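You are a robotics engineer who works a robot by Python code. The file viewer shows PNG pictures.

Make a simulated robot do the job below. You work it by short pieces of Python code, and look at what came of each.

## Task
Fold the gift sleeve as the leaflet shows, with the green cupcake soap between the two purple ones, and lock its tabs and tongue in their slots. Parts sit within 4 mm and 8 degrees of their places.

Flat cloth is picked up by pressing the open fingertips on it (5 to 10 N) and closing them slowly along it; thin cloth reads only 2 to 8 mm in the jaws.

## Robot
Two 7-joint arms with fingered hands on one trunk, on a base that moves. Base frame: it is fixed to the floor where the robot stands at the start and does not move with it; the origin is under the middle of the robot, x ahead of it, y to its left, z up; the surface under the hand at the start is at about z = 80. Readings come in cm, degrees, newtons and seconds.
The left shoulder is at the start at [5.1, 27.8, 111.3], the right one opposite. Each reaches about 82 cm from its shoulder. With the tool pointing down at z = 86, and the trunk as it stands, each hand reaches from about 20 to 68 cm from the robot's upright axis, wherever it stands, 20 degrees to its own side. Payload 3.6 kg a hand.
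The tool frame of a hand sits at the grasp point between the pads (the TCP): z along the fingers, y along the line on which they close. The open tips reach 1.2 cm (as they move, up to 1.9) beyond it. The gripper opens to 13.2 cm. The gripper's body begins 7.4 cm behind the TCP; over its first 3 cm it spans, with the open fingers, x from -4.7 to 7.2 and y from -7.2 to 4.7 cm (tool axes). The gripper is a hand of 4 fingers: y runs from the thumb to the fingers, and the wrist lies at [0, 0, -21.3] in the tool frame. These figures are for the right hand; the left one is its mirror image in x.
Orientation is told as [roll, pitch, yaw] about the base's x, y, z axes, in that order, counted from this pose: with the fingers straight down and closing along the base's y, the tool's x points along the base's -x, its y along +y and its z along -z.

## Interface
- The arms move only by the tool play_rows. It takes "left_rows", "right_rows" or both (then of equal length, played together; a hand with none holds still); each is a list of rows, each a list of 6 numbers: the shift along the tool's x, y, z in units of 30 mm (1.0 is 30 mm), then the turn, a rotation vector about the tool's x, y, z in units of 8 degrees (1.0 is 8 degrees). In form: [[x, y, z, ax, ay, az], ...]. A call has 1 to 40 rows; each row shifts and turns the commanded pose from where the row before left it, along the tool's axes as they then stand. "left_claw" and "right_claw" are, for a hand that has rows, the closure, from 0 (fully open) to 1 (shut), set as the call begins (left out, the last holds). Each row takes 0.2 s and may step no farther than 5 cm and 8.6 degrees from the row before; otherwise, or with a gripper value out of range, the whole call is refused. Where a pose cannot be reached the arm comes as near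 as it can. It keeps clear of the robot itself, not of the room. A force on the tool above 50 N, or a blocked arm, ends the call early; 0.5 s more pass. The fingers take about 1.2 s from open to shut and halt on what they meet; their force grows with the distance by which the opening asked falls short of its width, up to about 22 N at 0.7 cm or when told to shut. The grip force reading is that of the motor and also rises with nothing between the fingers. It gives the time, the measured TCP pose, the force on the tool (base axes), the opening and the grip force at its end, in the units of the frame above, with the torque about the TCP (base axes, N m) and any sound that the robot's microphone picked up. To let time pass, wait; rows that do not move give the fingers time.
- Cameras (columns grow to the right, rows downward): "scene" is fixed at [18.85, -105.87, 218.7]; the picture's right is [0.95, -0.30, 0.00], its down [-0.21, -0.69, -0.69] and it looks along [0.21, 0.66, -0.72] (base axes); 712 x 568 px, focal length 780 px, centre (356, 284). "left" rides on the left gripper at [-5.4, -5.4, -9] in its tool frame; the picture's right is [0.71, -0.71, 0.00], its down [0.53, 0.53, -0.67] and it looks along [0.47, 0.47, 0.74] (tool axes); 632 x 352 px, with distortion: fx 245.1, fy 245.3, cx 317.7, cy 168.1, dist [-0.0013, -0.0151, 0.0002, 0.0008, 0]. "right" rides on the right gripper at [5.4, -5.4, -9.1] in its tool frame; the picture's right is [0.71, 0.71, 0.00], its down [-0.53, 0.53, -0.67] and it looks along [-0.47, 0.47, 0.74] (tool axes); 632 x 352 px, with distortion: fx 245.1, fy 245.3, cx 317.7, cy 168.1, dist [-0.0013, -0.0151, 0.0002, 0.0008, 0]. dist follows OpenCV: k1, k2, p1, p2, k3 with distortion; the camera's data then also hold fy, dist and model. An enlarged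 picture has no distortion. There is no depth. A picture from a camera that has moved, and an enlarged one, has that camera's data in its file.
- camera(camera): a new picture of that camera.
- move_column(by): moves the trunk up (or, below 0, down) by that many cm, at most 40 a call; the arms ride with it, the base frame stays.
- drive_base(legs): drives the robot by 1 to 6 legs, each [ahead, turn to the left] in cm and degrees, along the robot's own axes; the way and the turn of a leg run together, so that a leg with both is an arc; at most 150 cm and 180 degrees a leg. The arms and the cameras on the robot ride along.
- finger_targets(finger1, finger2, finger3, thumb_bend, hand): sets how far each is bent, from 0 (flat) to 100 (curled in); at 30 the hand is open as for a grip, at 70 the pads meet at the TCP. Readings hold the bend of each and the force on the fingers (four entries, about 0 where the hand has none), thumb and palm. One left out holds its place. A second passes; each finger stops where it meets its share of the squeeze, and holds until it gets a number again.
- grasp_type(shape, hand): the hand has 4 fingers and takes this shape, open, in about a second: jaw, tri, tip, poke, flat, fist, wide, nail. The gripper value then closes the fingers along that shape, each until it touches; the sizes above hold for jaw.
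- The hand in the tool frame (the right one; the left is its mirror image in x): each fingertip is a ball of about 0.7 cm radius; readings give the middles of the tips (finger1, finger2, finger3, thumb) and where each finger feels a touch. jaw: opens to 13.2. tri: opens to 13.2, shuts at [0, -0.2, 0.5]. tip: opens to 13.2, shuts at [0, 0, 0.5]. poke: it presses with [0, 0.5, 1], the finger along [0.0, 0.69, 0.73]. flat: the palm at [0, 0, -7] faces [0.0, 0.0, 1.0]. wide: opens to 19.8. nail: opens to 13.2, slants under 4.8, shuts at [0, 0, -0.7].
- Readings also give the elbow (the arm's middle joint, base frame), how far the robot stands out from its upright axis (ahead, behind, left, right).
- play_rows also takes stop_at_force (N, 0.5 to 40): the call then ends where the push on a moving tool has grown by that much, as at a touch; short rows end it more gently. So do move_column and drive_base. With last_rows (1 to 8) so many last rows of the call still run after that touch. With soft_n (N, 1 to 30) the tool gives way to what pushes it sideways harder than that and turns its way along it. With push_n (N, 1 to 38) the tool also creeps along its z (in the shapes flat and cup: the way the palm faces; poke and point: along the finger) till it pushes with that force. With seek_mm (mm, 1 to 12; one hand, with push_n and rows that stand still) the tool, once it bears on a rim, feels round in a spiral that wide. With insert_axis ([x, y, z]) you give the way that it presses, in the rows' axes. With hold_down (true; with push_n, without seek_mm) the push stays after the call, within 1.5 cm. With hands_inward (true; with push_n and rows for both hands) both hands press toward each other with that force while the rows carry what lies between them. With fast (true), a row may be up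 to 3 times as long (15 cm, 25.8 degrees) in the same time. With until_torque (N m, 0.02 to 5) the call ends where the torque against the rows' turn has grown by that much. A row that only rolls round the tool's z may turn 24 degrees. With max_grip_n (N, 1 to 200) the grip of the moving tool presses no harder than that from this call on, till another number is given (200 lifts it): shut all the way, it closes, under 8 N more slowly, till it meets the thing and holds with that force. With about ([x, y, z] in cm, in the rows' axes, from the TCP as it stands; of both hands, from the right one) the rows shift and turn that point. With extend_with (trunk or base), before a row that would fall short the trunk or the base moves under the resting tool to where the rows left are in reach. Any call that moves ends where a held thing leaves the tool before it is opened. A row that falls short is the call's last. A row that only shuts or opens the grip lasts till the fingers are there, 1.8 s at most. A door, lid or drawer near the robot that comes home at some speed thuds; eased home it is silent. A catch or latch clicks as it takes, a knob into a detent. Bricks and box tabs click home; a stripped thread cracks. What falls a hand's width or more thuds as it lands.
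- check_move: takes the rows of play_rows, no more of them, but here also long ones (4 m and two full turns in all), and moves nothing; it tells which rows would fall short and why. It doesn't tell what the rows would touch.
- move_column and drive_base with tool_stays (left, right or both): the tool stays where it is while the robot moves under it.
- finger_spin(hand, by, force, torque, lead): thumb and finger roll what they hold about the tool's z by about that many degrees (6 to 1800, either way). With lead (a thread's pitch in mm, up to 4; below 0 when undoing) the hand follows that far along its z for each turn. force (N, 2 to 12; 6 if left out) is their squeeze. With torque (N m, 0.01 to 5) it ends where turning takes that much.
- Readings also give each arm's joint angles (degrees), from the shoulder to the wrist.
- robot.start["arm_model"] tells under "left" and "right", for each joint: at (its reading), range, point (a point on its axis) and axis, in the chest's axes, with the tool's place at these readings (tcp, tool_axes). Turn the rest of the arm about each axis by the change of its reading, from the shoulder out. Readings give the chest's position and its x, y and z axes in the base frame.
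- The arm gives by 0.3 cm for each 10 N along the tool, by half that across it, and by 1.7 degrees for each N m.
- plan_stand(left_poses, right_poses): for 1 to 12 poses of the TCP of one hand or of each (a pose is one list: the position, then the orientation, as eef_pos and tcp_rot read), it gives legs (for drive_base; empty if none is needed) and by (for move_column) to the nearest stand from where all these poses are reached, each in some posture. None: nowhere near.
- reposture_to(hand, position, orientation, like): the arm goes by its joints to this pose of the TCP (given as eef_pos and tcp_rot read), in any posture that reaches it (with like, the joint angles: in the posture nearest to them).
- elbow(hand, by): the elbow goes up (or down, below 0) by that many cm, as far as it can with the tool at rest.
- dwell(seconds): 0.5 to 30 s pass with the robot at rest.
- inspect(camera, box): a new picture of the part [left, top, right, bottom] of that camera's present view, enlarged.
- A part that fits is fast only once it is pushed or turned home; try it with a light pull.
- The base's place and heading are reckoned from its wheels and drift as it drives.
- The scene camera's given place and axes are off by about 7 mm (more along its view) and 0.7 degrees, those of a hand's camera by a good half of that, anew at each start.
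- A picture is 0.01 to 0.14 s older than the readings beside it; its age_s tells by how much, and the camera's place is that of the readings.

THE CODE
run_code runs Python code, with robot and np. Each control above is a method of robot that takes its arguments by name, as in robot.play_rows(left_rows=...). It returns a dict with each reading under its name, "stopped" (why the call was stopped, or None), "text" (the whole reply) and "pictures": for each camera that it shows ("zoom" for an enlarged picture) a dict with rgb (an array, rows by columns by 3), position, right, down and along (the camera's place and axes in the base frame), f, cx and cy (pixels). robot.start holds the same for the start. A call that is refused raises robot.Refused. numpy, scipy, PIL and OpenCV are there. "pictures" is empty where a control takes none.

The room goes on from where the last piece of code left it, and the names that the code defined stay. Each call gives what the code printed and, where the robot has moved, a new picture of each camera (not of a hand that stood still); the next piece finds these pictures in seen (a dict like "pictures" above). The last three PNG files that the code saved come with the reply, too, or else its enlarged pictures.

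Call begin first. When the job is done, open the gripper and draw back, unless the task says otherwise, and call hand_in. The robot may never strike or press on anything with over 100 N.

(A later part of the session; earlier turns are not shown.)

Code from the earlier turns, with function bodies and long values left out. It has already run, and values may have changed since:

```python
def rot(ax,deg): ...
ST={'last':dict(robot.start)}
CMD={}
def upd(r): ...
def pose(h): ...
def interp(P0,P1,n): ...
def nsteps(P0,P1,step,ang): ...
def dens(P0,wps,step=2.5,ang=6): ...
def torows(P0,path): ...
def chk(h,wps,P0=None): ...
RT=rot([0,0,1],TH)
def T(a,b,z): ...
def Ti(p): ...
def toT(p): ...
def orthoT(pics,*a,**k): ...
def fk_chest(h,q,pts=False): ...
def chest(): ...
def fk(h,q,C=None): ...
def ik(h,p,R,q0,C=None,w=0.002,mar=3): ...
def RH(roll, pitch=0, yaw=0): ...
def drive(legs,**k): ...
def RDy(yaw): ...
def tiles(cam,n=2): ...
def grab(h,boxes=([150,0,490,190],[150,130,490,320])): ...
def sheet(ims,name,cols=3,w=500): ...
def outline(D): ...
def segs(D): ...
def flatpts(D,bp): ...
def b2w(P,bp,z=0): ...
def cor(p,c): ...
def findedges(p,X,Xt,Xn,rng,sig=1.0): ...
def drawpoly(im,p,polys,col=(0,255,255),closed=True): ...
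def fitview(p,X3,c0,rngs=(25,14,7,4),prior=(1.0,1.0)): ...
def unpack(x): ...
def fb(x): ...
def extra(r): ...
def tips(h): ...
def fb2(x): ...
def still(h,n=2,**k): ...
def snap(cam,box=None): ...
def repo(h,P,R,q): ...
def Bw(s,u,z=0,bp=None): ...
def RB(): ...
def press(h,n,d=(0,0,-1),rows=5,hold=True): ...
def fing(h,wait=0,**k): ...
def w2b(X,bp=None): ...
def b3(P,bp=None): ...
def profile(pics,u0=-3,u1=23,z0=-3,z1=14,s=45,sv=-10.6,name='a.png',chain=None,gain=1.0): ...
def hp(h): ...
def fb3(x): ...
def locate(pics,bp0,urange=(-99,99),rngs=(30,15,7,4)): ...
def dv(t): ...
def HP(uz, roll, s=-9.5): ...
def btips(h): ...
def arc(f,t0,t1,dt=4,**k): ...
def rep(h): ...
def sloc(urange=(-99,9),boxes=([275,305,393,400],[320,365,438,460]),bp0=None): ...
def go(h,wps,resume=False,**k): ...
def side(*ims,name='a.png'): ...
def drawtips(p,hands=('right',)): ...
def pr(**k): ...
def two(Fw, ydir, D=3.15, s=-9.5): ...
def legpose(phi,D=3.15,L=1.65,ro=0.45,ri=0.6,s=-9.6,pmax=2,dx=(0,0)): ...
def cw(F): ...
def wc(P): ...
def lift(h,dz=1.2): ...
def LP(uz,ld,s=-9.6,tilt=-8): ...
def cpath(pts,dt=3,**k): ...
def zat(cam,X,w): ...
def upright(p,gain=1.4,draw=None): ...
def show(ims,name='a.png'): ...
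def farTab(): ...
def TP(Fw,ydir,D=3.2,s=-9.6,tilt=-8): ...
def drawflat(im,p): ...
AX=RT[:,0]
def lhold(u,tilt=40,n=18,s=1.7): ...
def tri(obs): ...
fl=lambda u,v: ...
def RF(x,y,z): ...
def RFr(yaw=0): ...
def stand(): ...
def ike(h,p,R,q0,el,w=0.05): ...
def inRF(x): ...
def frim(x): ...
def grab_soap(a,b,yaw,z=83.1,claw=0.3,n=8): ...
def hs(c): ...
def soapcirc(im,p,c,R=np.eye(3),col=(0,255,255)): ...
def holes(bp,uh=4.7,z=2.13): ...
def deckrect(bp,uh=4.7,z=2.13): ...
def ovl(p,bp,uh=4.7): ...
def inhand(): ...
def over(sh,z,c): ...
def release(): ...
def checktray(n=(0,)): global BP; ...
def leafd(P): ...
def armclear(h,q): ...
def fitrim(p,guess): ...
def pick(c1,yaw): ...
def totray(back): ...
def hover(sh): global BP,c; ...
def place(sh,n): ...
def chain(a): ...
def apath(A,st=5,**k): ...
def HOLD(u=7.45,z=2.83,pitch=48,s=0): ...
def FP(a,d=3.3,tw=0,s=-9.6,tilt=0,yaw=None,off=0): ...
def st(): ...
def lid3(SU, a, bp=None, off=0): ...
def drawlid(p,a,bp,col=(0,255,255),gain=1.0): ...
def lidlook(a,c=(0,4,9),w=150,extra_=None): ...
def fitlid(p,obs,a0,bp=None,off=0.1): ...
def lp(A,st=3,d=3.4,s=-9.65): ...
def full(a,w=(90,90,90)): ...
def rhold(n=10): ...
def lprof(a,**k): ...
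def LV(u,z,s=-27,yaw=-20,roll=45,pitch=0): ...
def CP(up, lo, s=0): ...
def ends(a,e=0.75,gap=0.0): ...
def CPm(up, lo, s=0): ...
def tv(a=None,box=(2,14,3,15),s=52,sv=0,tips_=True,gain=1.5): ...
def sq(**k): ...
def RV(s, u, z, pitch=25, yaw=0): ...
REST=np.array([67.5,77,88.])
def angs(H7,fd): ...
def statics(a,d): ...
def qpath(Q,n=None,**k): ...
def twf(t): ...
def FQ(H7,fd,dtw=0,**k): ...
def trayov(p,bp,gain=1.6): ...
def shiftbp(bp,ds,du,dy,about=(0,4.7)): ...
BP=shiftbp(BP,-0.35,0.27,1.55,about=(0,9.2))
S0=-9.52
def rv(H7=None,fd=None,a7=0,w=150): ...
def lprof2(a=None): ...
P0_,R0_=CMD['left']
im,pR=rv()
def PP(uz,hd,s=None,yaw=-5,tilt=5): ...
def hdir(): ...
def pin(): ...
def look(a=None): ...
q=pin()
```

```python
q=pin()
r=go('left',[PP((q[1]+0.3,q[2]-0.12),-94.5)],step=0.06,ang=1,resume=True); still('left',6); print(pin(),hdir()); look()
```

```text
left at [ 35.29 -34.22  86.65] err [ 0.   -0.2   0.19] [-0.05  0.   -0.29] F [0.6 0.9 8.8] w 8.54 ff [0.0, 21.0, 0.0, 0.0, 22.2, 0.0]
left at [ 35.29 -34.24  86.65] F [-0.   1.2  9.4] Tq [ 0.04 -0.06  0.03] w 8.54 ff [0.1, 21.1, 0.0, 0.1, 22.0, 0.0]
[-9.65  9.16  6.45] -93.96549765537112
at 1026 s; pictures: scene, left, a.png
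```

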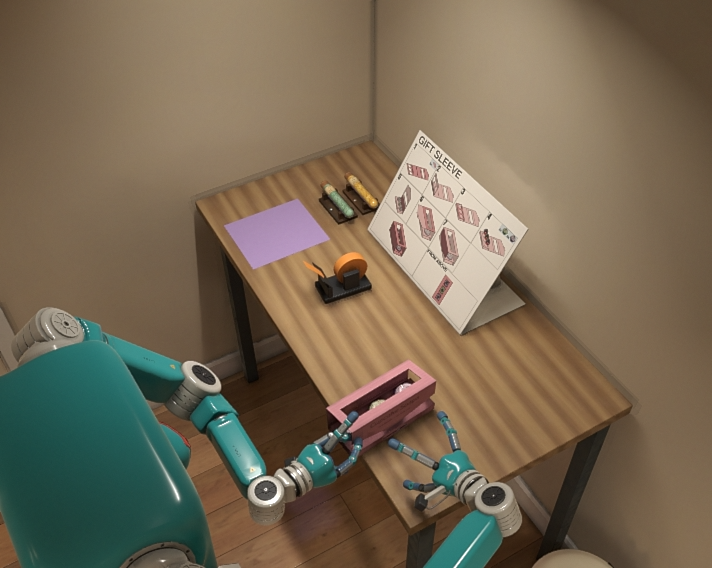

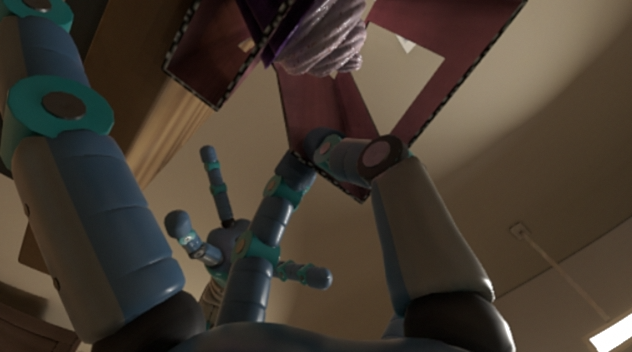

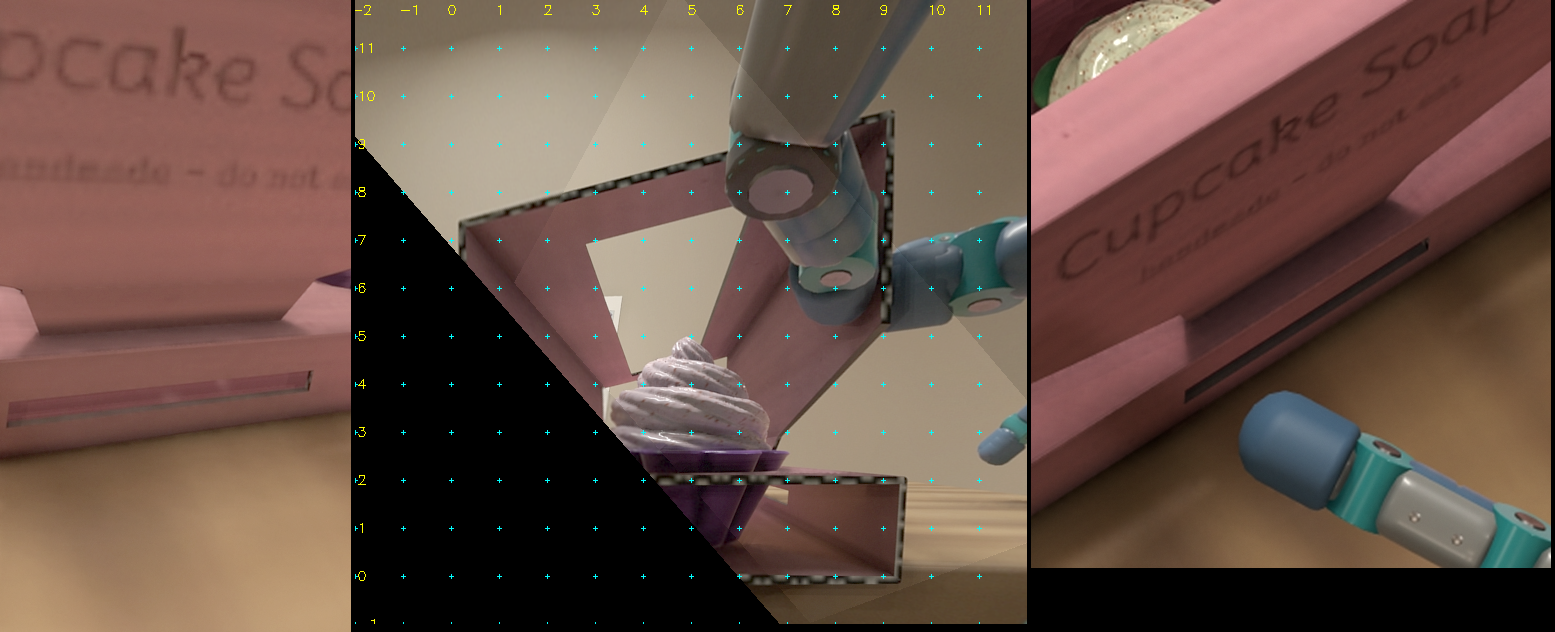

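```python
def rel(steps,step=0.08,ang=1,**k):
    P,R=pose('left'); t=np.array(ST['last']['left_fingertips'])[[1,3]].mean(0); c=P+R@t; W=[]
    sax=RB()@AX
    for du,dz,dh in steps:
        c=c+RB()@T(0,-du,dz); R=rot(sax,-dh)@R; W.append((c-R@t,R))
    r=go('left',W,step=step,ang=ang,quiet=True,**k); still('left',6); print(pin().round(2),round(hdir(),1)); return r
r=rel([(0.3,-0.22,3),(0.04,-0.22,3)]); look()
```

```text
left at [ 35.25 -34.48  85.81] F [-0.9 -0.2  2.9] Tq [-0.02 -0.06 -0.02] w 8.53 ff [0.0, 22.3, 0.1, 0.0, 21.1, 0.0]
[-9.71  9.41  5.59] -88.1
at 1029 s; pictures: scene, left, a.png
```

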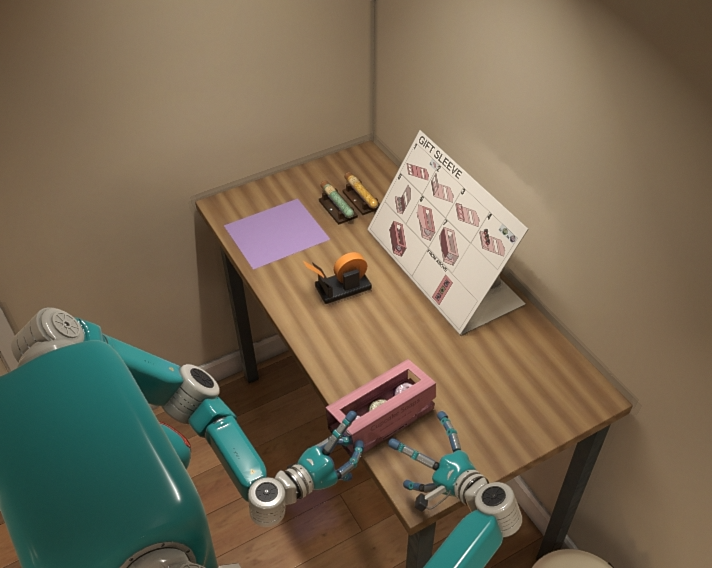

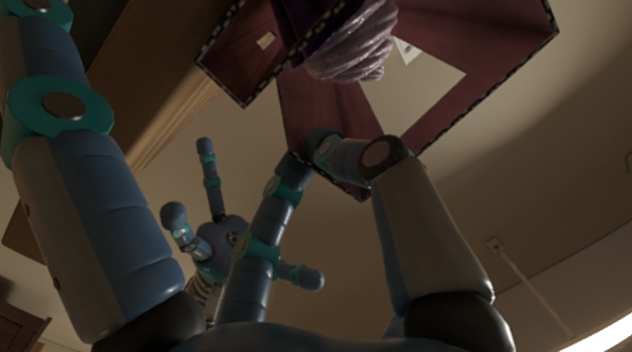

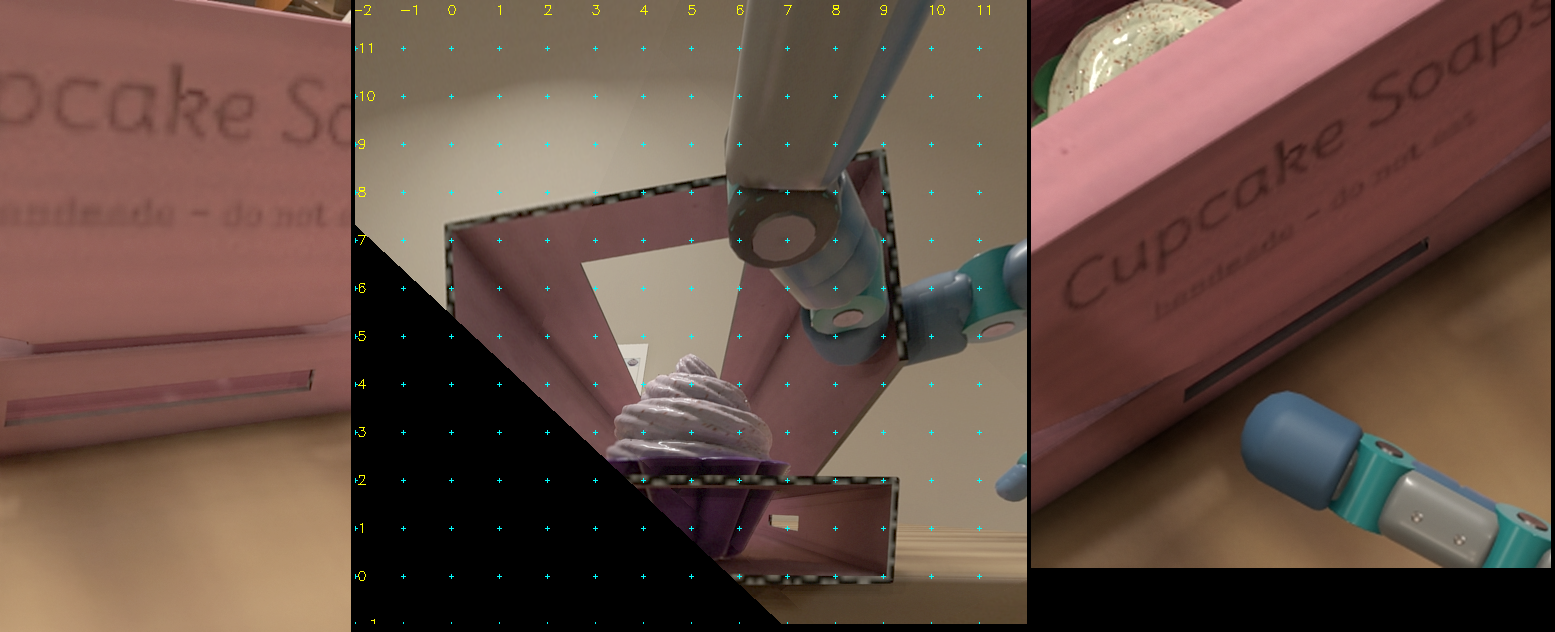

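```python
r=rel([(-0.3,-0.2,8),(-0.42,-0.14,12)],step=0.1,ang=1.5,stop_at_force=5); look()
```

```text
left at [ 35.15 -33.59  85.54] F [ 0.4 -1.1  2.8] Tq [ 0.05 -0.06 -0.01] w 8.53 ff [0.1, 22.3, 0.0, 0.0, 20.8, 0.2]
[-9.72  8.52  5.27] -68.0
at 1033 s; pictures: scene, left, a.png
```

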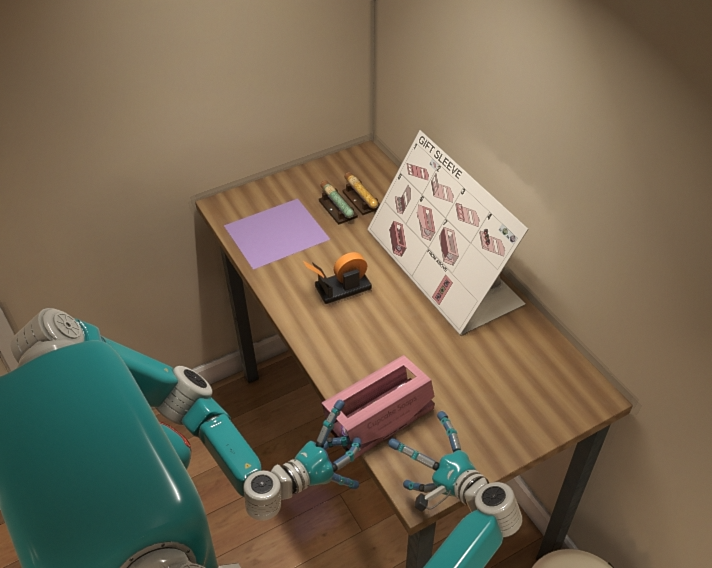

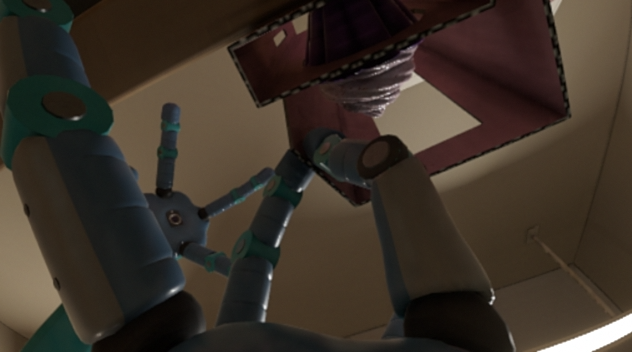

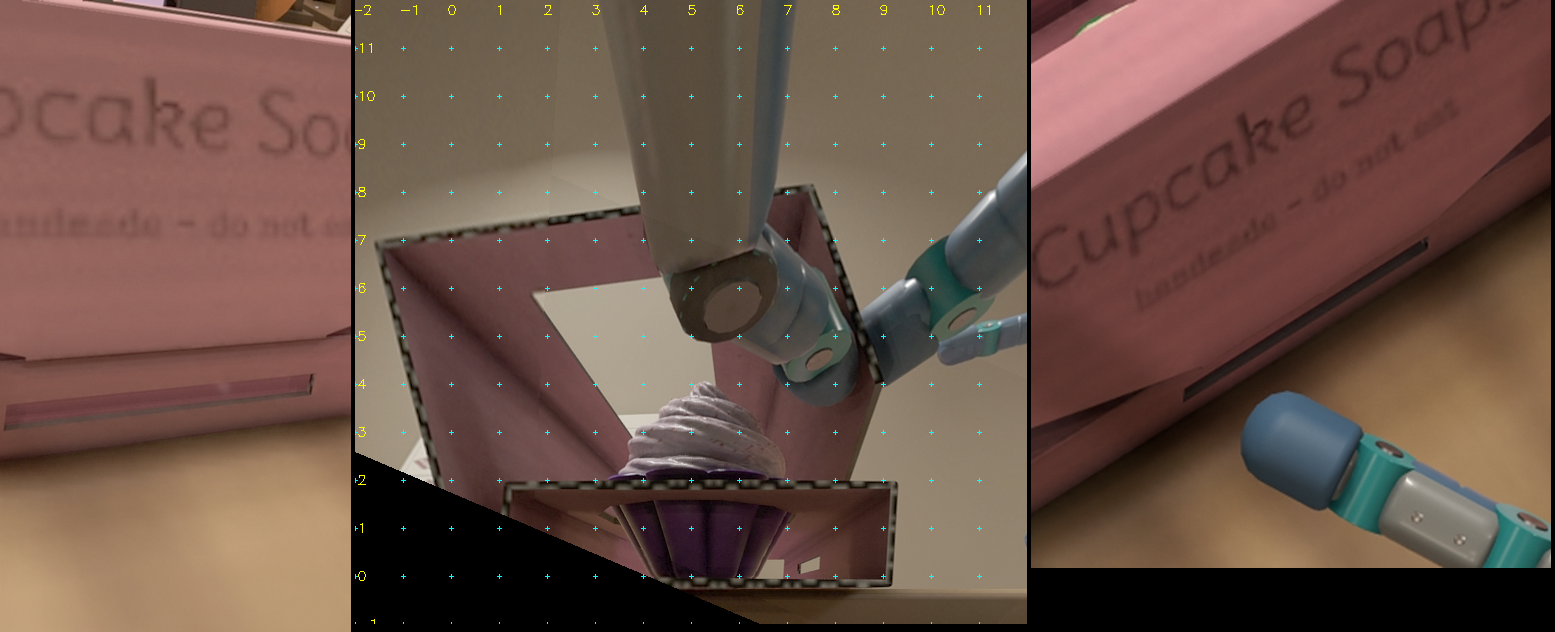

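```python
r=rel([(-0.57,-0.3,17)],step=0.08,ang=1.5,stop_at_force=5); look()
```

```text
left at [ 35.16 -33.22  85.28] F [1.8 0.2 3.1] Tq [ 0.07 -0.05 -0.01] w 8.53 ff [0.0, 23.0, 0.1, 0.0, 21.2, 0.0]
[-9.68  8.18  4.98] -51.2
at 1038 s; pictures: scene, left, a.png
```

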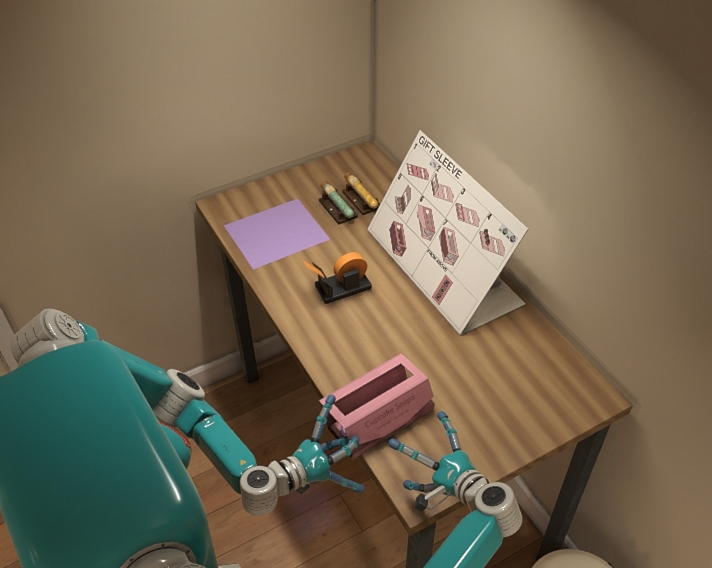

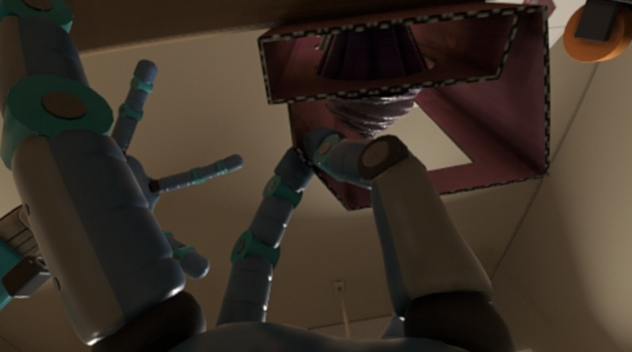

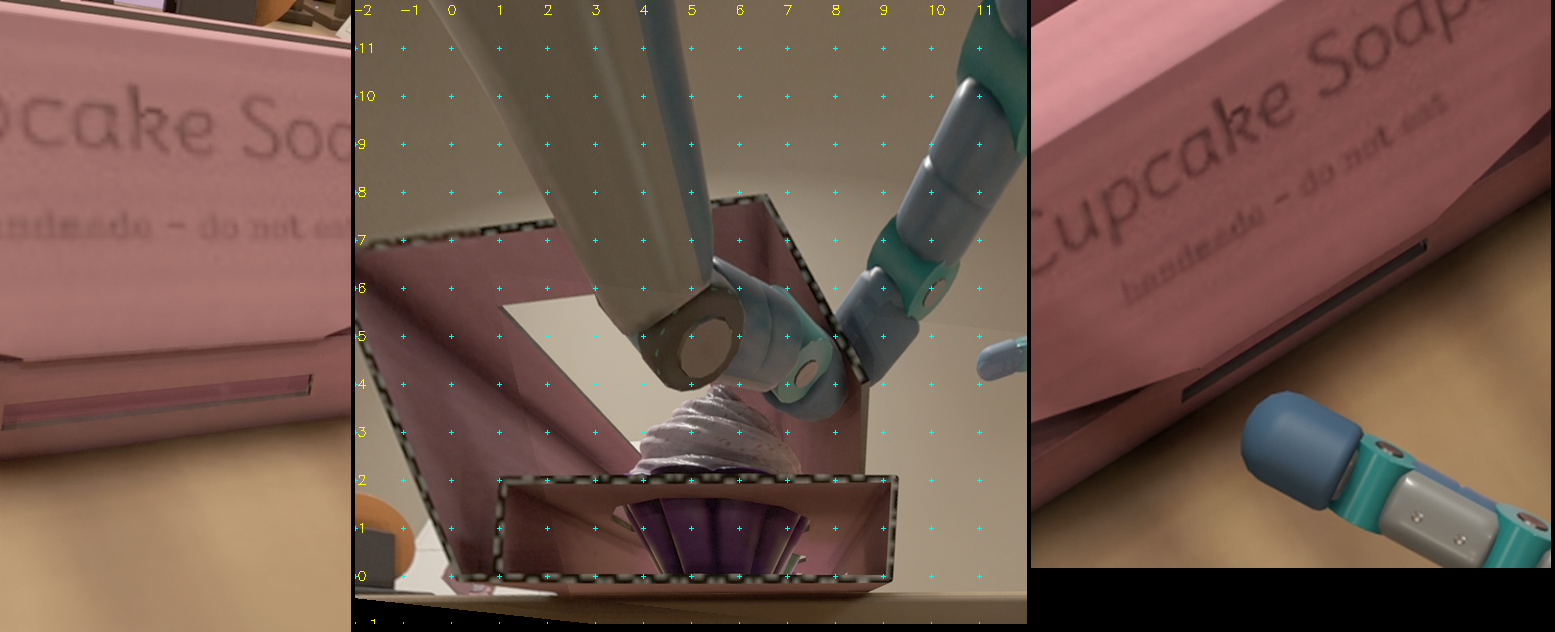

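```python
BP=shiftbp(BP,0,0.05,0.15,about=(0,9.2))
D=3.2; q=pin(); S0=q[0]
r=rel([(0.05,0.7,-5)],step=0.15,ang=1.5)
r=go('left',qpath([(9.45,3.0,-63),(9.0,5.0,-62),(8.55,6.7,-54)],s=S0),step=0.4,ang=2.5); still('left',3)
r=fing('left',wait=0.5,finger2=61,thumb_bend=61)
p_,R_=pose('left'); r=go('left',[(p_+RB()@T(-5,0,0),R_)],step=0.8,resume=True)
r=go('left',[LV(8.5,6.5,yaw=-22,s=-27)],step=2,ang=7); r=upd(robot.grasp_type(shape='tip',hand='left')); upd(robot.dwell(seconds=.7))
show([profile(hp('left'),u0=-5,u1=13,z0=-1,z1=15,s=38,chain=chain(REST)[:4],gain=1.5,name=None),tv(None,(5.5,11.5,3.5,9.5),s=100,sv=-2.7,tips_=False)])
```

```text
left at [ 35.12 -33.17  86.01] F [-0.1 -1.   0.9] Tq [ 0.02 -0.    0.  ] w 8.53 ff [0.0, 22.2, 0.0, 0.1, 21.6, 0.1]
[-9.71  8.05  5.72] -56.0
left at [ 34.75 -31.64  89.46] err [-0.15  0.08 -0.09] [ 0.07 -0.12 -0.18] F [ 0.4  0.7 -0.2] w 8.54 ff [0.0, 21.1, 0.0, 0.0, 21.2, 0.0]
left at [ 34.75 -31.66  89.46] F [ 1.3  0.1 -0.6] Tq [-0.04 -0.04  0.  ] w 8.54 ff [0.0, 21.1, 0.1, 0.0, 21.2, 0.0]
left tips [[-9.88, 0.01, -1.1], [0.1, 2.1, 0.54], [9.7, -0.1, -1.03], [-0.01, -2.15, 0.56]] bend [0.0, 61.0, 5.0, 62.0] ff [0.0, 0.0, 0.0, 0.0, 0.0, 0.0]
left at [ 29.8  -32.3   89.51] err [-0.19  0.05  0.1 ] [-0.1   0.06 -0.12] F [0.1 0.5 0.3] w 8.74 ff [0.0, 0.1, 0.0, 0.1, 0.1, 0.1]
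left at [ 29.19 -30.43  86.69] err [ 0.08  0.   -0.01] [0.02 0.44 0.13] F [ 0.3  0.8 -0.2] w 8.74 ff [0.0, 0.0, 0.0, 0.1, 0.0, 0.1]
at 1053 s; pictures: scene, left, a.png
```

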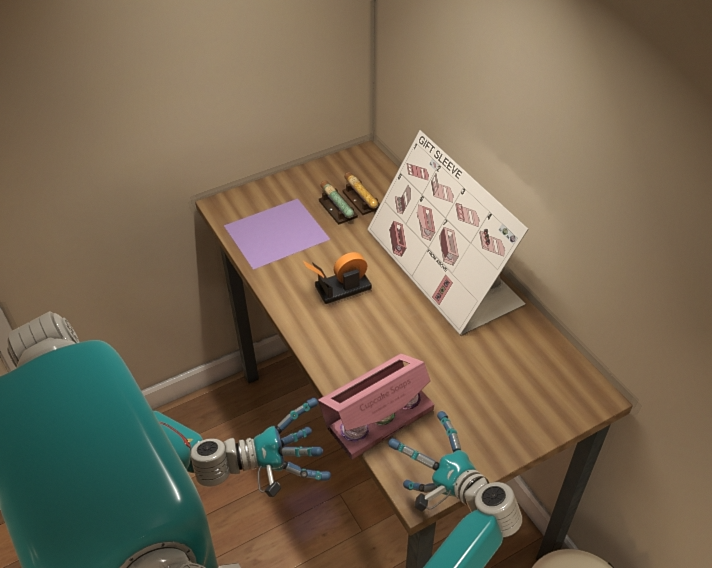

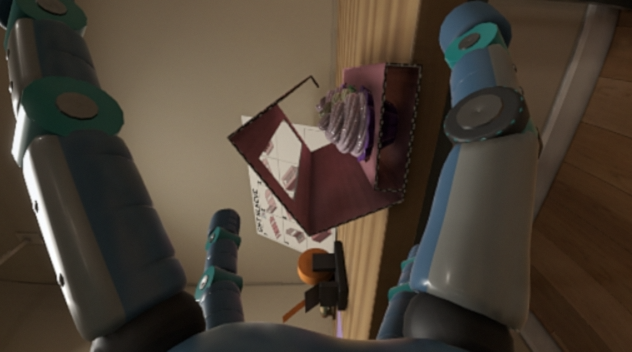

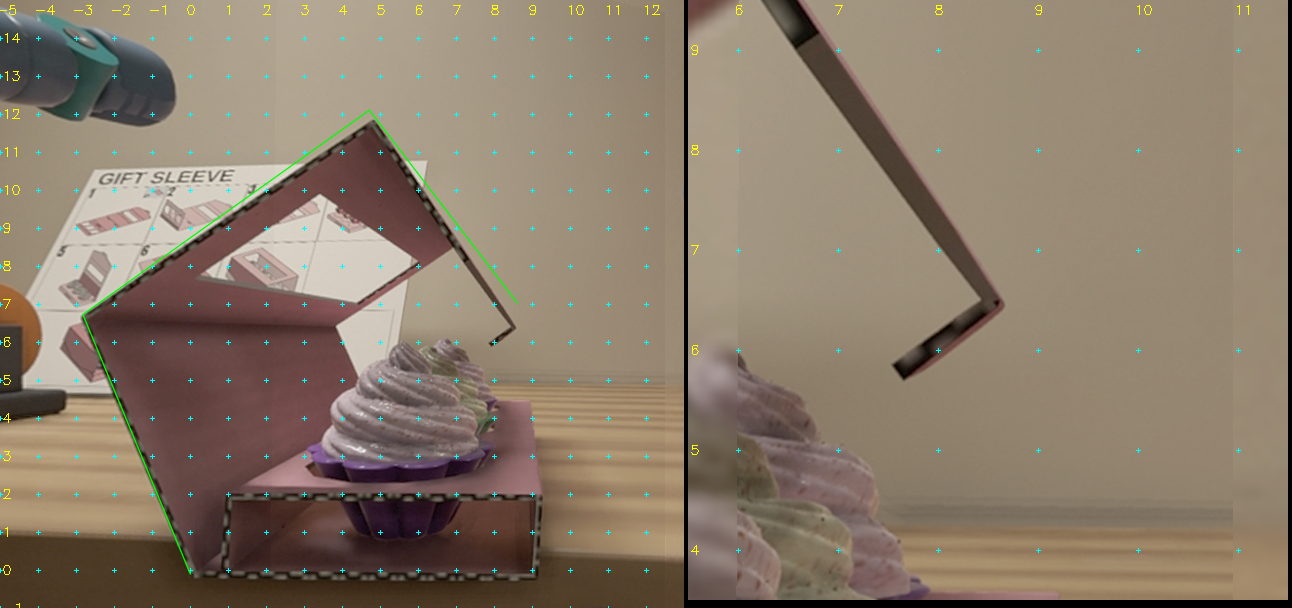

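```python
REST=np.array([67.5,78,89.]); AR=[67.7,79,89]; D=3.1; S0=-9.7
for H7,fd in [((10.0,4.6),-60),((10.85,2.6),-68),((10.8,1.25),-75),((9.9,1.0),-82),((9.4,0.9),-89)]:
    a=angs(H7,fd); F,t=statics(a,D); print(H7,fd,a.round(1),F.round(2),round(t,1),round(twf(t),1))
r=go('left',[FP(AR,d=D,s=-16,yaw=0)],step=2,ang=7,quiet=True); r=still('left',6,left_claw=0.8)
r=go('left',[FP(AR,d=D,s=-13,yaw=12)],step=1,ang=4,stop_at_force=3,quiet=True)
r=go('left',[FP(AR,d=D,s=-12.6,yaw=16),FP(AR,d=D,s=S0,yaw=16)],step=0.6,ang=4,stop_at_force=2.5,cmd=True); print(btips('left'))
r=still('left',8,left_claw=1.0); r=fing('left',wait=0.8,finger1=0,finger3=0)
r=go('left',[FP(AR,d=D,s=S0,yaw=-5,tilt=3)],step=1,ang=3,cmd=True,quiet=True)
C=chain(AR); Q=[(*C[3],180-sum(AR)),(10.0,4.8,-60),(10.85,2.9,-68)]
r=go('left',qpath(Q,s=S0),step=0.4,ang=2.5,cmd=True,stop_at_force=4); still('left',4); print(pin(),hdir()); look(list(angs((10.85,2.9),-68))+[88])
```

```text
(10.0, 4.6) -60 [74.9 85.5 79.5] [ 0.16 -0.62] -3.8 -1.1
(10.85, 2.6) -68 [84.4 87.7 75.9] [ 0.42 -0.81] -4.3 -1.3
(10.8, 1.25) -75 [89.1 90.1 75.8] [ 0.46 -0.95] -4.0 -1.2
(9.9, 1.0) -82 [88.1 91.7 82.3] [ 0.35 -0.77] -1.6 -0.5
(9.4, 0.9) -89 [90.2 89.8 89. ] [ 0.51 -0.44] 1.6 0.5
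left at [ 28.55 -32.36  89.47] F [-0.5 -0.2  0.4] Tq [-0.01 -0.02 -0.01] w 2.71 ff [0.1, 0.1, 0.0, 0.0, 0.1, 0.1]
left at [ 35.06 -31.81  89.3 ] err [ 0.16 -0.02 -0.06] [-0.11 -0.14 -0.39] F [-0.1 -0.2  0.2] w 2.71 ff [0.1, 0.1, 0.0, 0.0, 0.0, 0.0]
[[ -7.99  11.8    1.78]
 [ -9.53   8.44  10.37]
 [-12.91   1.93  16.13]
 [ -9.49   5.05   8.14]]
left at [ 35.06 -31.8   89.3 ] F [ 1.1 -0.3  0. ] Tq [ 0.02 -0.02 -0.02] w 0.03 ff [0.1, 19.9, 0.1, 0.1, 20.0, 0.1]
left tips [[-9.96, 0.07, -1.29], [-0.01, 0.37, 0.37], [9.8, -0.03, -1.06], [0.0, -0.51, 0.32]] bend [0.0, 71.0, 0.0, 71.0] ff [0.1, 20.0, 0.0, 0.0, 19.9, 0.1]
left at [ 35.16 -34.68  86.25] err [-0.02 -0.02  0.03] [ 0.37 -0.15 -0.11] F [1.4 0.8 0.1] w 8.65 ff [0.0, 20.7, 0.0, 0.0, 20.8, 0.0]
left at [ 35.16 -34.69  86.26] F [1.3 0.2 0.1] Tq [-0.02 -0.07  0.01] w 8.65 ff [0.0, 20.7, 0.0, 0.0, 20.8, 0.1]
[-9.89  9.59  5.99] -66.88002313762024
at 1076 s; pictures: scene, left, a.png
```

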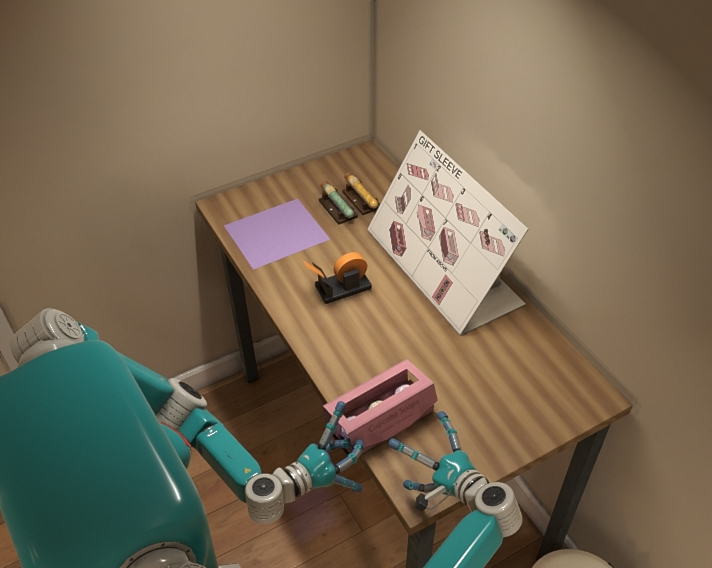

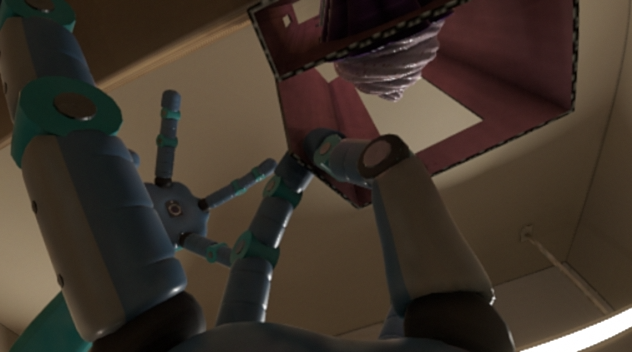

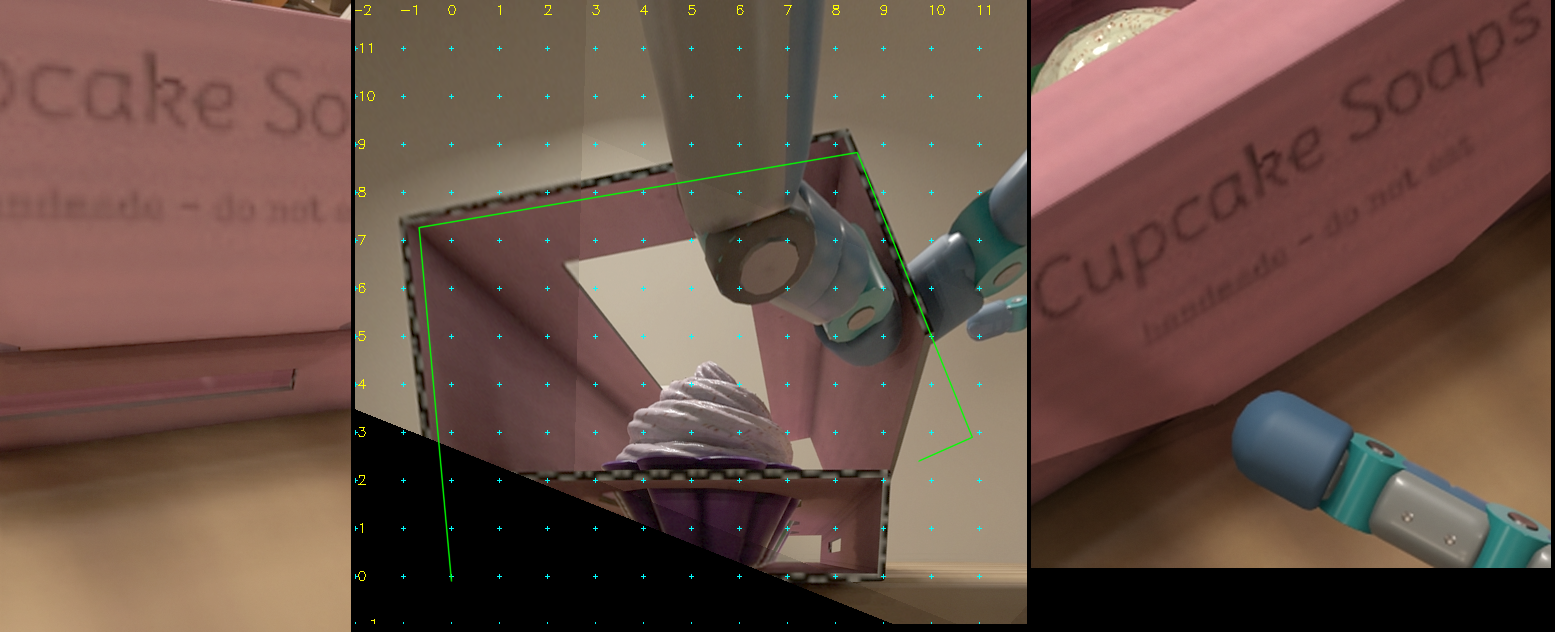

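```python
BP=shiftbp(BP,-0.3,-0.07,0,about=(0,9.2)); S0=pin()[0]; print(S0)
def lprof3(a=None):
    return profile(hp('left'),u0=5,u1=13,z0=-1,z1=9,s=80,chain=None if a is None else chain(a),gain=1.7,name=None)
def look(a=None):
    im,pR=rv(w=200); show([im,lprof3(a),zat('scene',b3([0,9,2.5]),70)['rgb'][:,100:620]])
r=go('left',qpath([(10.92,2.9,-68),(10.92,1.15,-76)],s=S0),step=0.25,ang=1.5,stop_at_force=3); still('left',4); print(pin(),hdir()); look(list(angs((10.85,1.2),-76))+[88])
```

```text
-9.586718676768616
left at [ 35.09 -35.11  84.45] err [ 0.04  0.01 -0.16] [-0.04 -0.16 -0.17] F [-0.3  0.2  0.8] w 8.65 ff [0.0, 21.1, 0.0, 0.0, 21.2, 0.0]
left at [ 35.09 -35.11  84.45] F [-0.5 -0.8  1.1] Tq [-0.01 -0.09 -0.01] w 8.65 ff [0.0, 21.0, 0.1, 0.0, 20.9, 0.0]
[-9.7  10.06  4.19] -74.27053726533451
at 1080 s; pictures: scene, left, a.png
```

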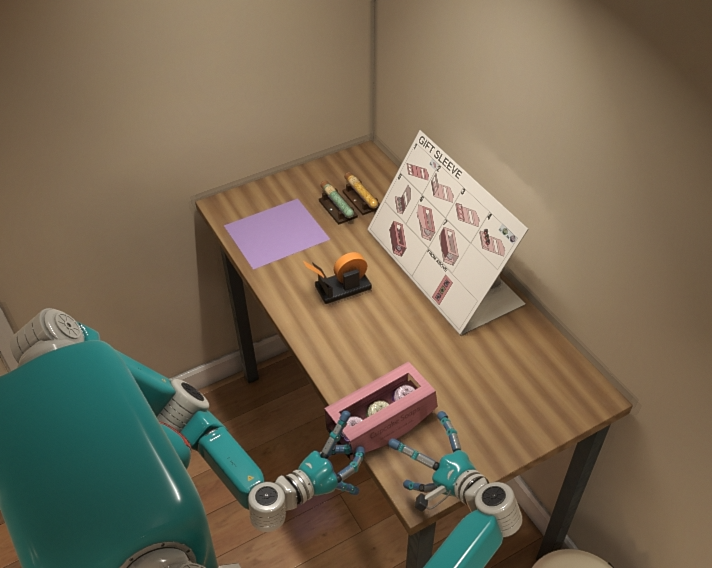

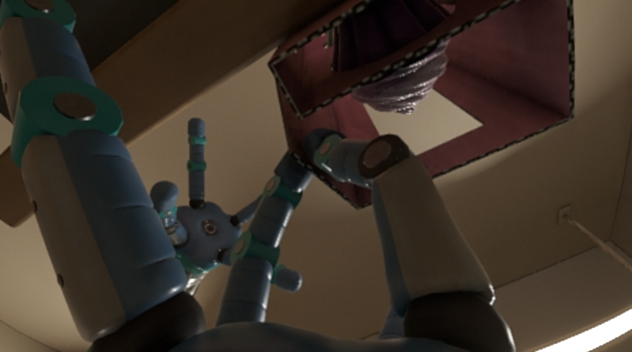

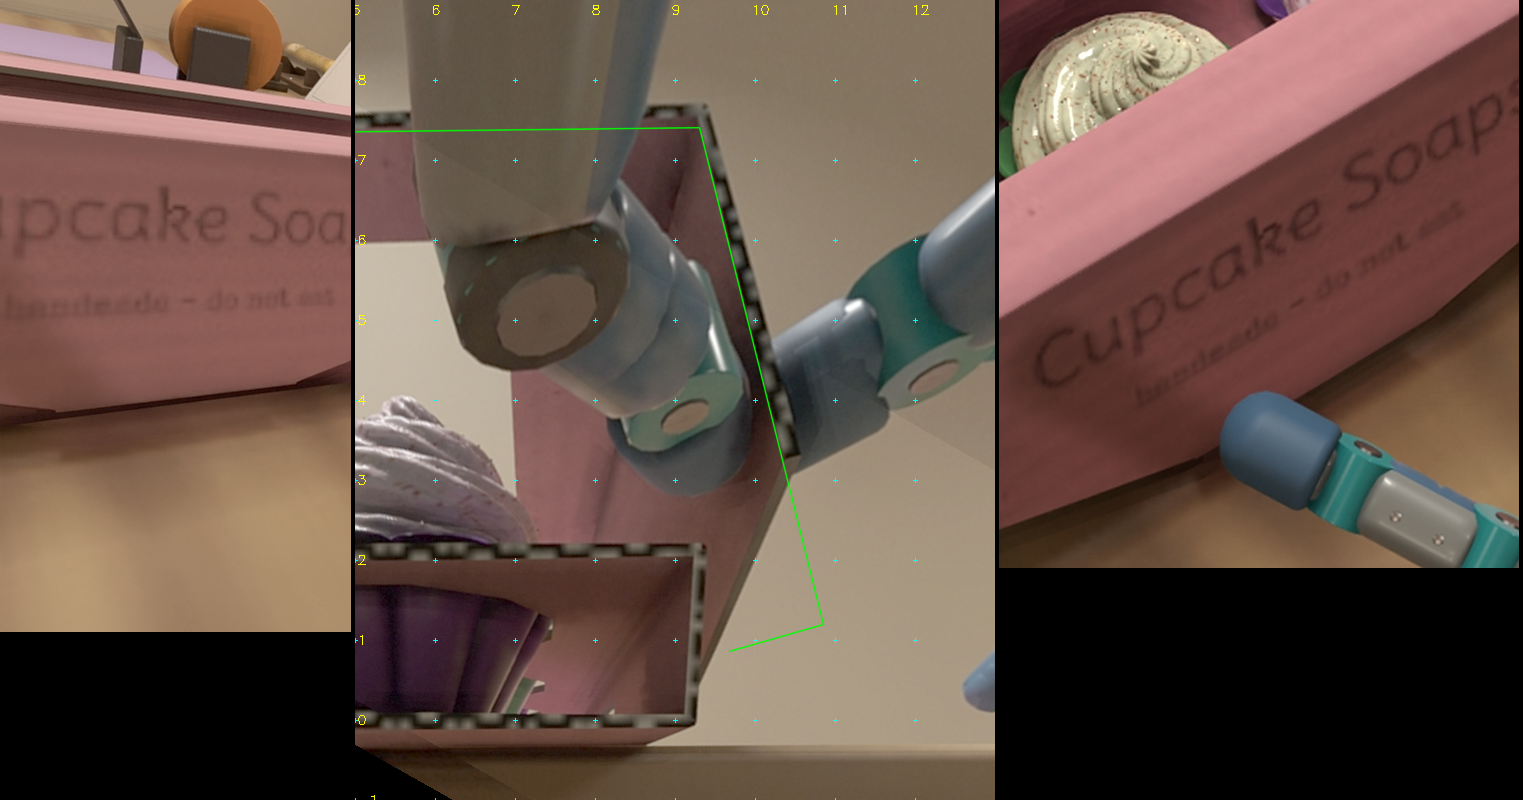

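```python
def cq(*Q): return [(a+0.05,b-0.13,c-0.8) for a,b,c in Q]
r=go('left',qpath(cq((10.87,1.28,-75.2),(10.3,1.2,-77),(9.95,1.04,-82)),n=4,s=S0),step=0.1,ang=1,cmd=True,stop_at_force=3); still('left',5); print(pin(),hdir()); look(list(angs((9.95,1.04),-82))+[88])
```

```text
left at [ 34.98 -34.67  84.43] err [-0.01 -0.07 -0.  ] [-0.37 -0.09 -0.1 ] F [-0.8  0.7 -0.3] w 8.65 ff [0.0, 20.8, 0.0, 0.0, 21.1, 0.1]
left at [ 34.99 -34.68  84.44] F [-0.7 -0.4 -0.7] Tq [-0.01 -0.09 -0.03] w 8.65 ff [0.1, 20.8, 0.0, 0.0, 21.0, 0.1]
[-9.76  9.62  4.19] -81.65977737779141
at 1084 s; pictures: scene, left, a.png
```

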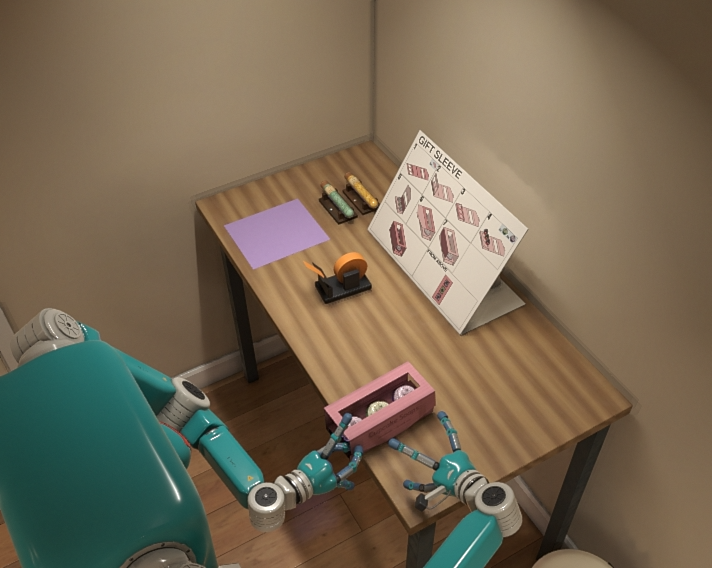

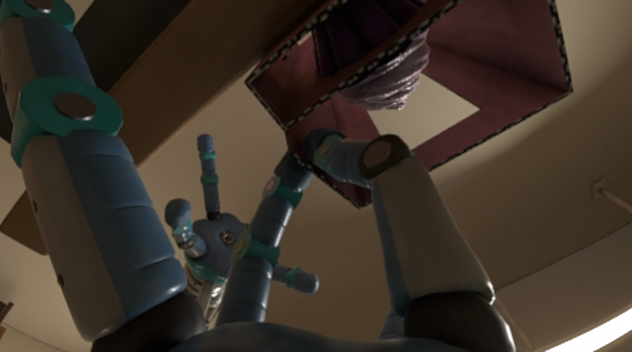

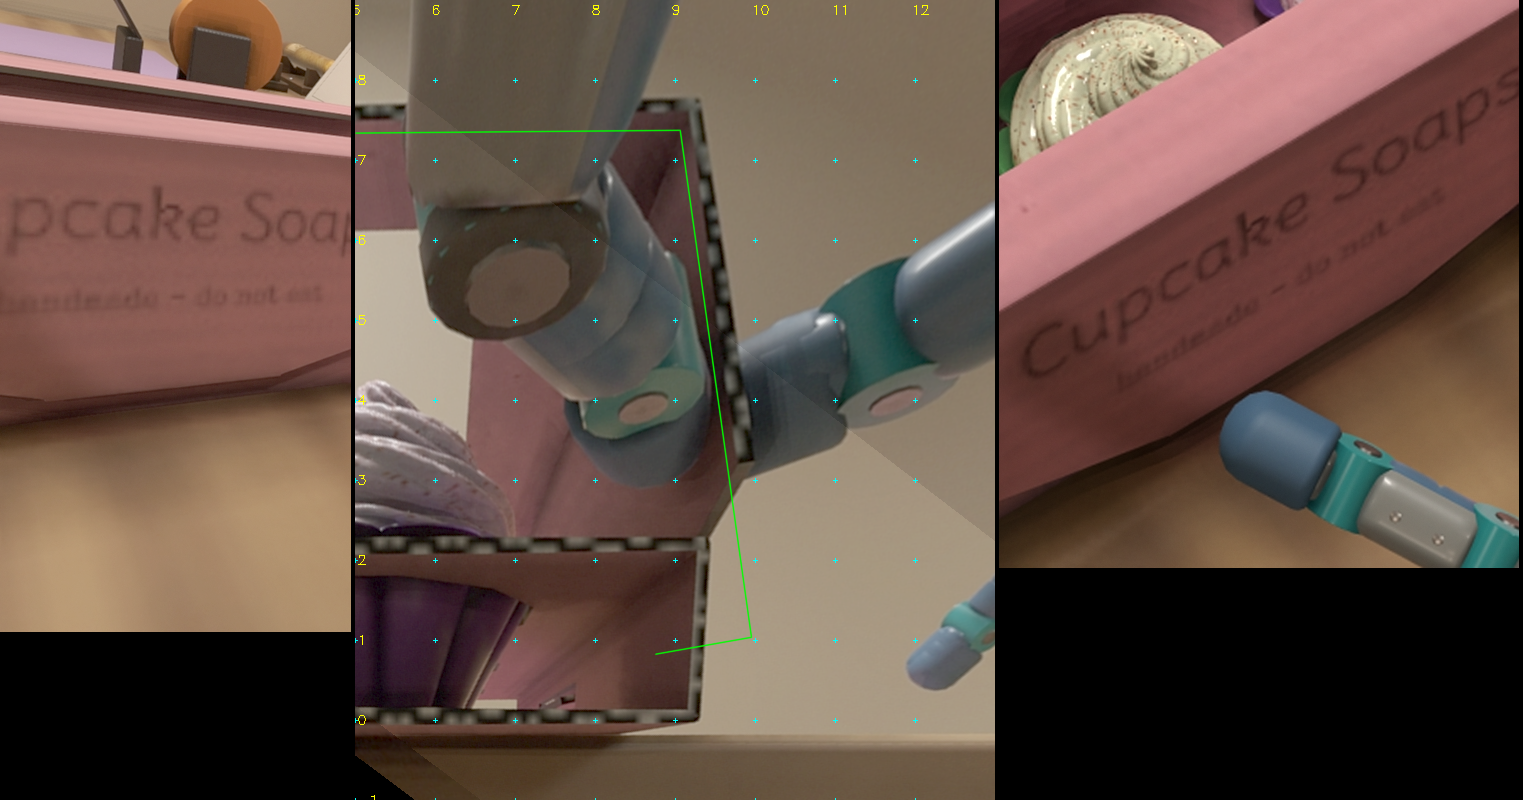

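```python
r=go('left',qpath(cq((9.95,1.04,-82),(9.6,0.93,-86.5),(9.3,0.88,-90)),n=4,s=S0),step=0.08,ang=1,cmd=True,stop_at_force=4); still('left',5); print(pin(),hdir()); look(list(angs((9.35,0.9),-90))+[88])
```

```text
left at [ 34.99 -34.38  84.25] err [ 0.02  0.04 -0.04] [-0.3   0.04  0.11] F [0.5 0.1 0. ] w 8.65 ff [0.0, 21.3, 0.1, 0.0, 20.9, 0.0]
  > heard: click
left at [ 34.98 -34.34  84.25] F [-0.6 -1.5  0.2] Tq [-0.03 -0.1  -0.01] w 8.65 ff [0.0, 21.3, 0.1, 0.1, 20.9, 0.0]
[-9.73  9.27  4.02] -90.70685143120289
at 1088 s; pictures: scene, left, a.png
```

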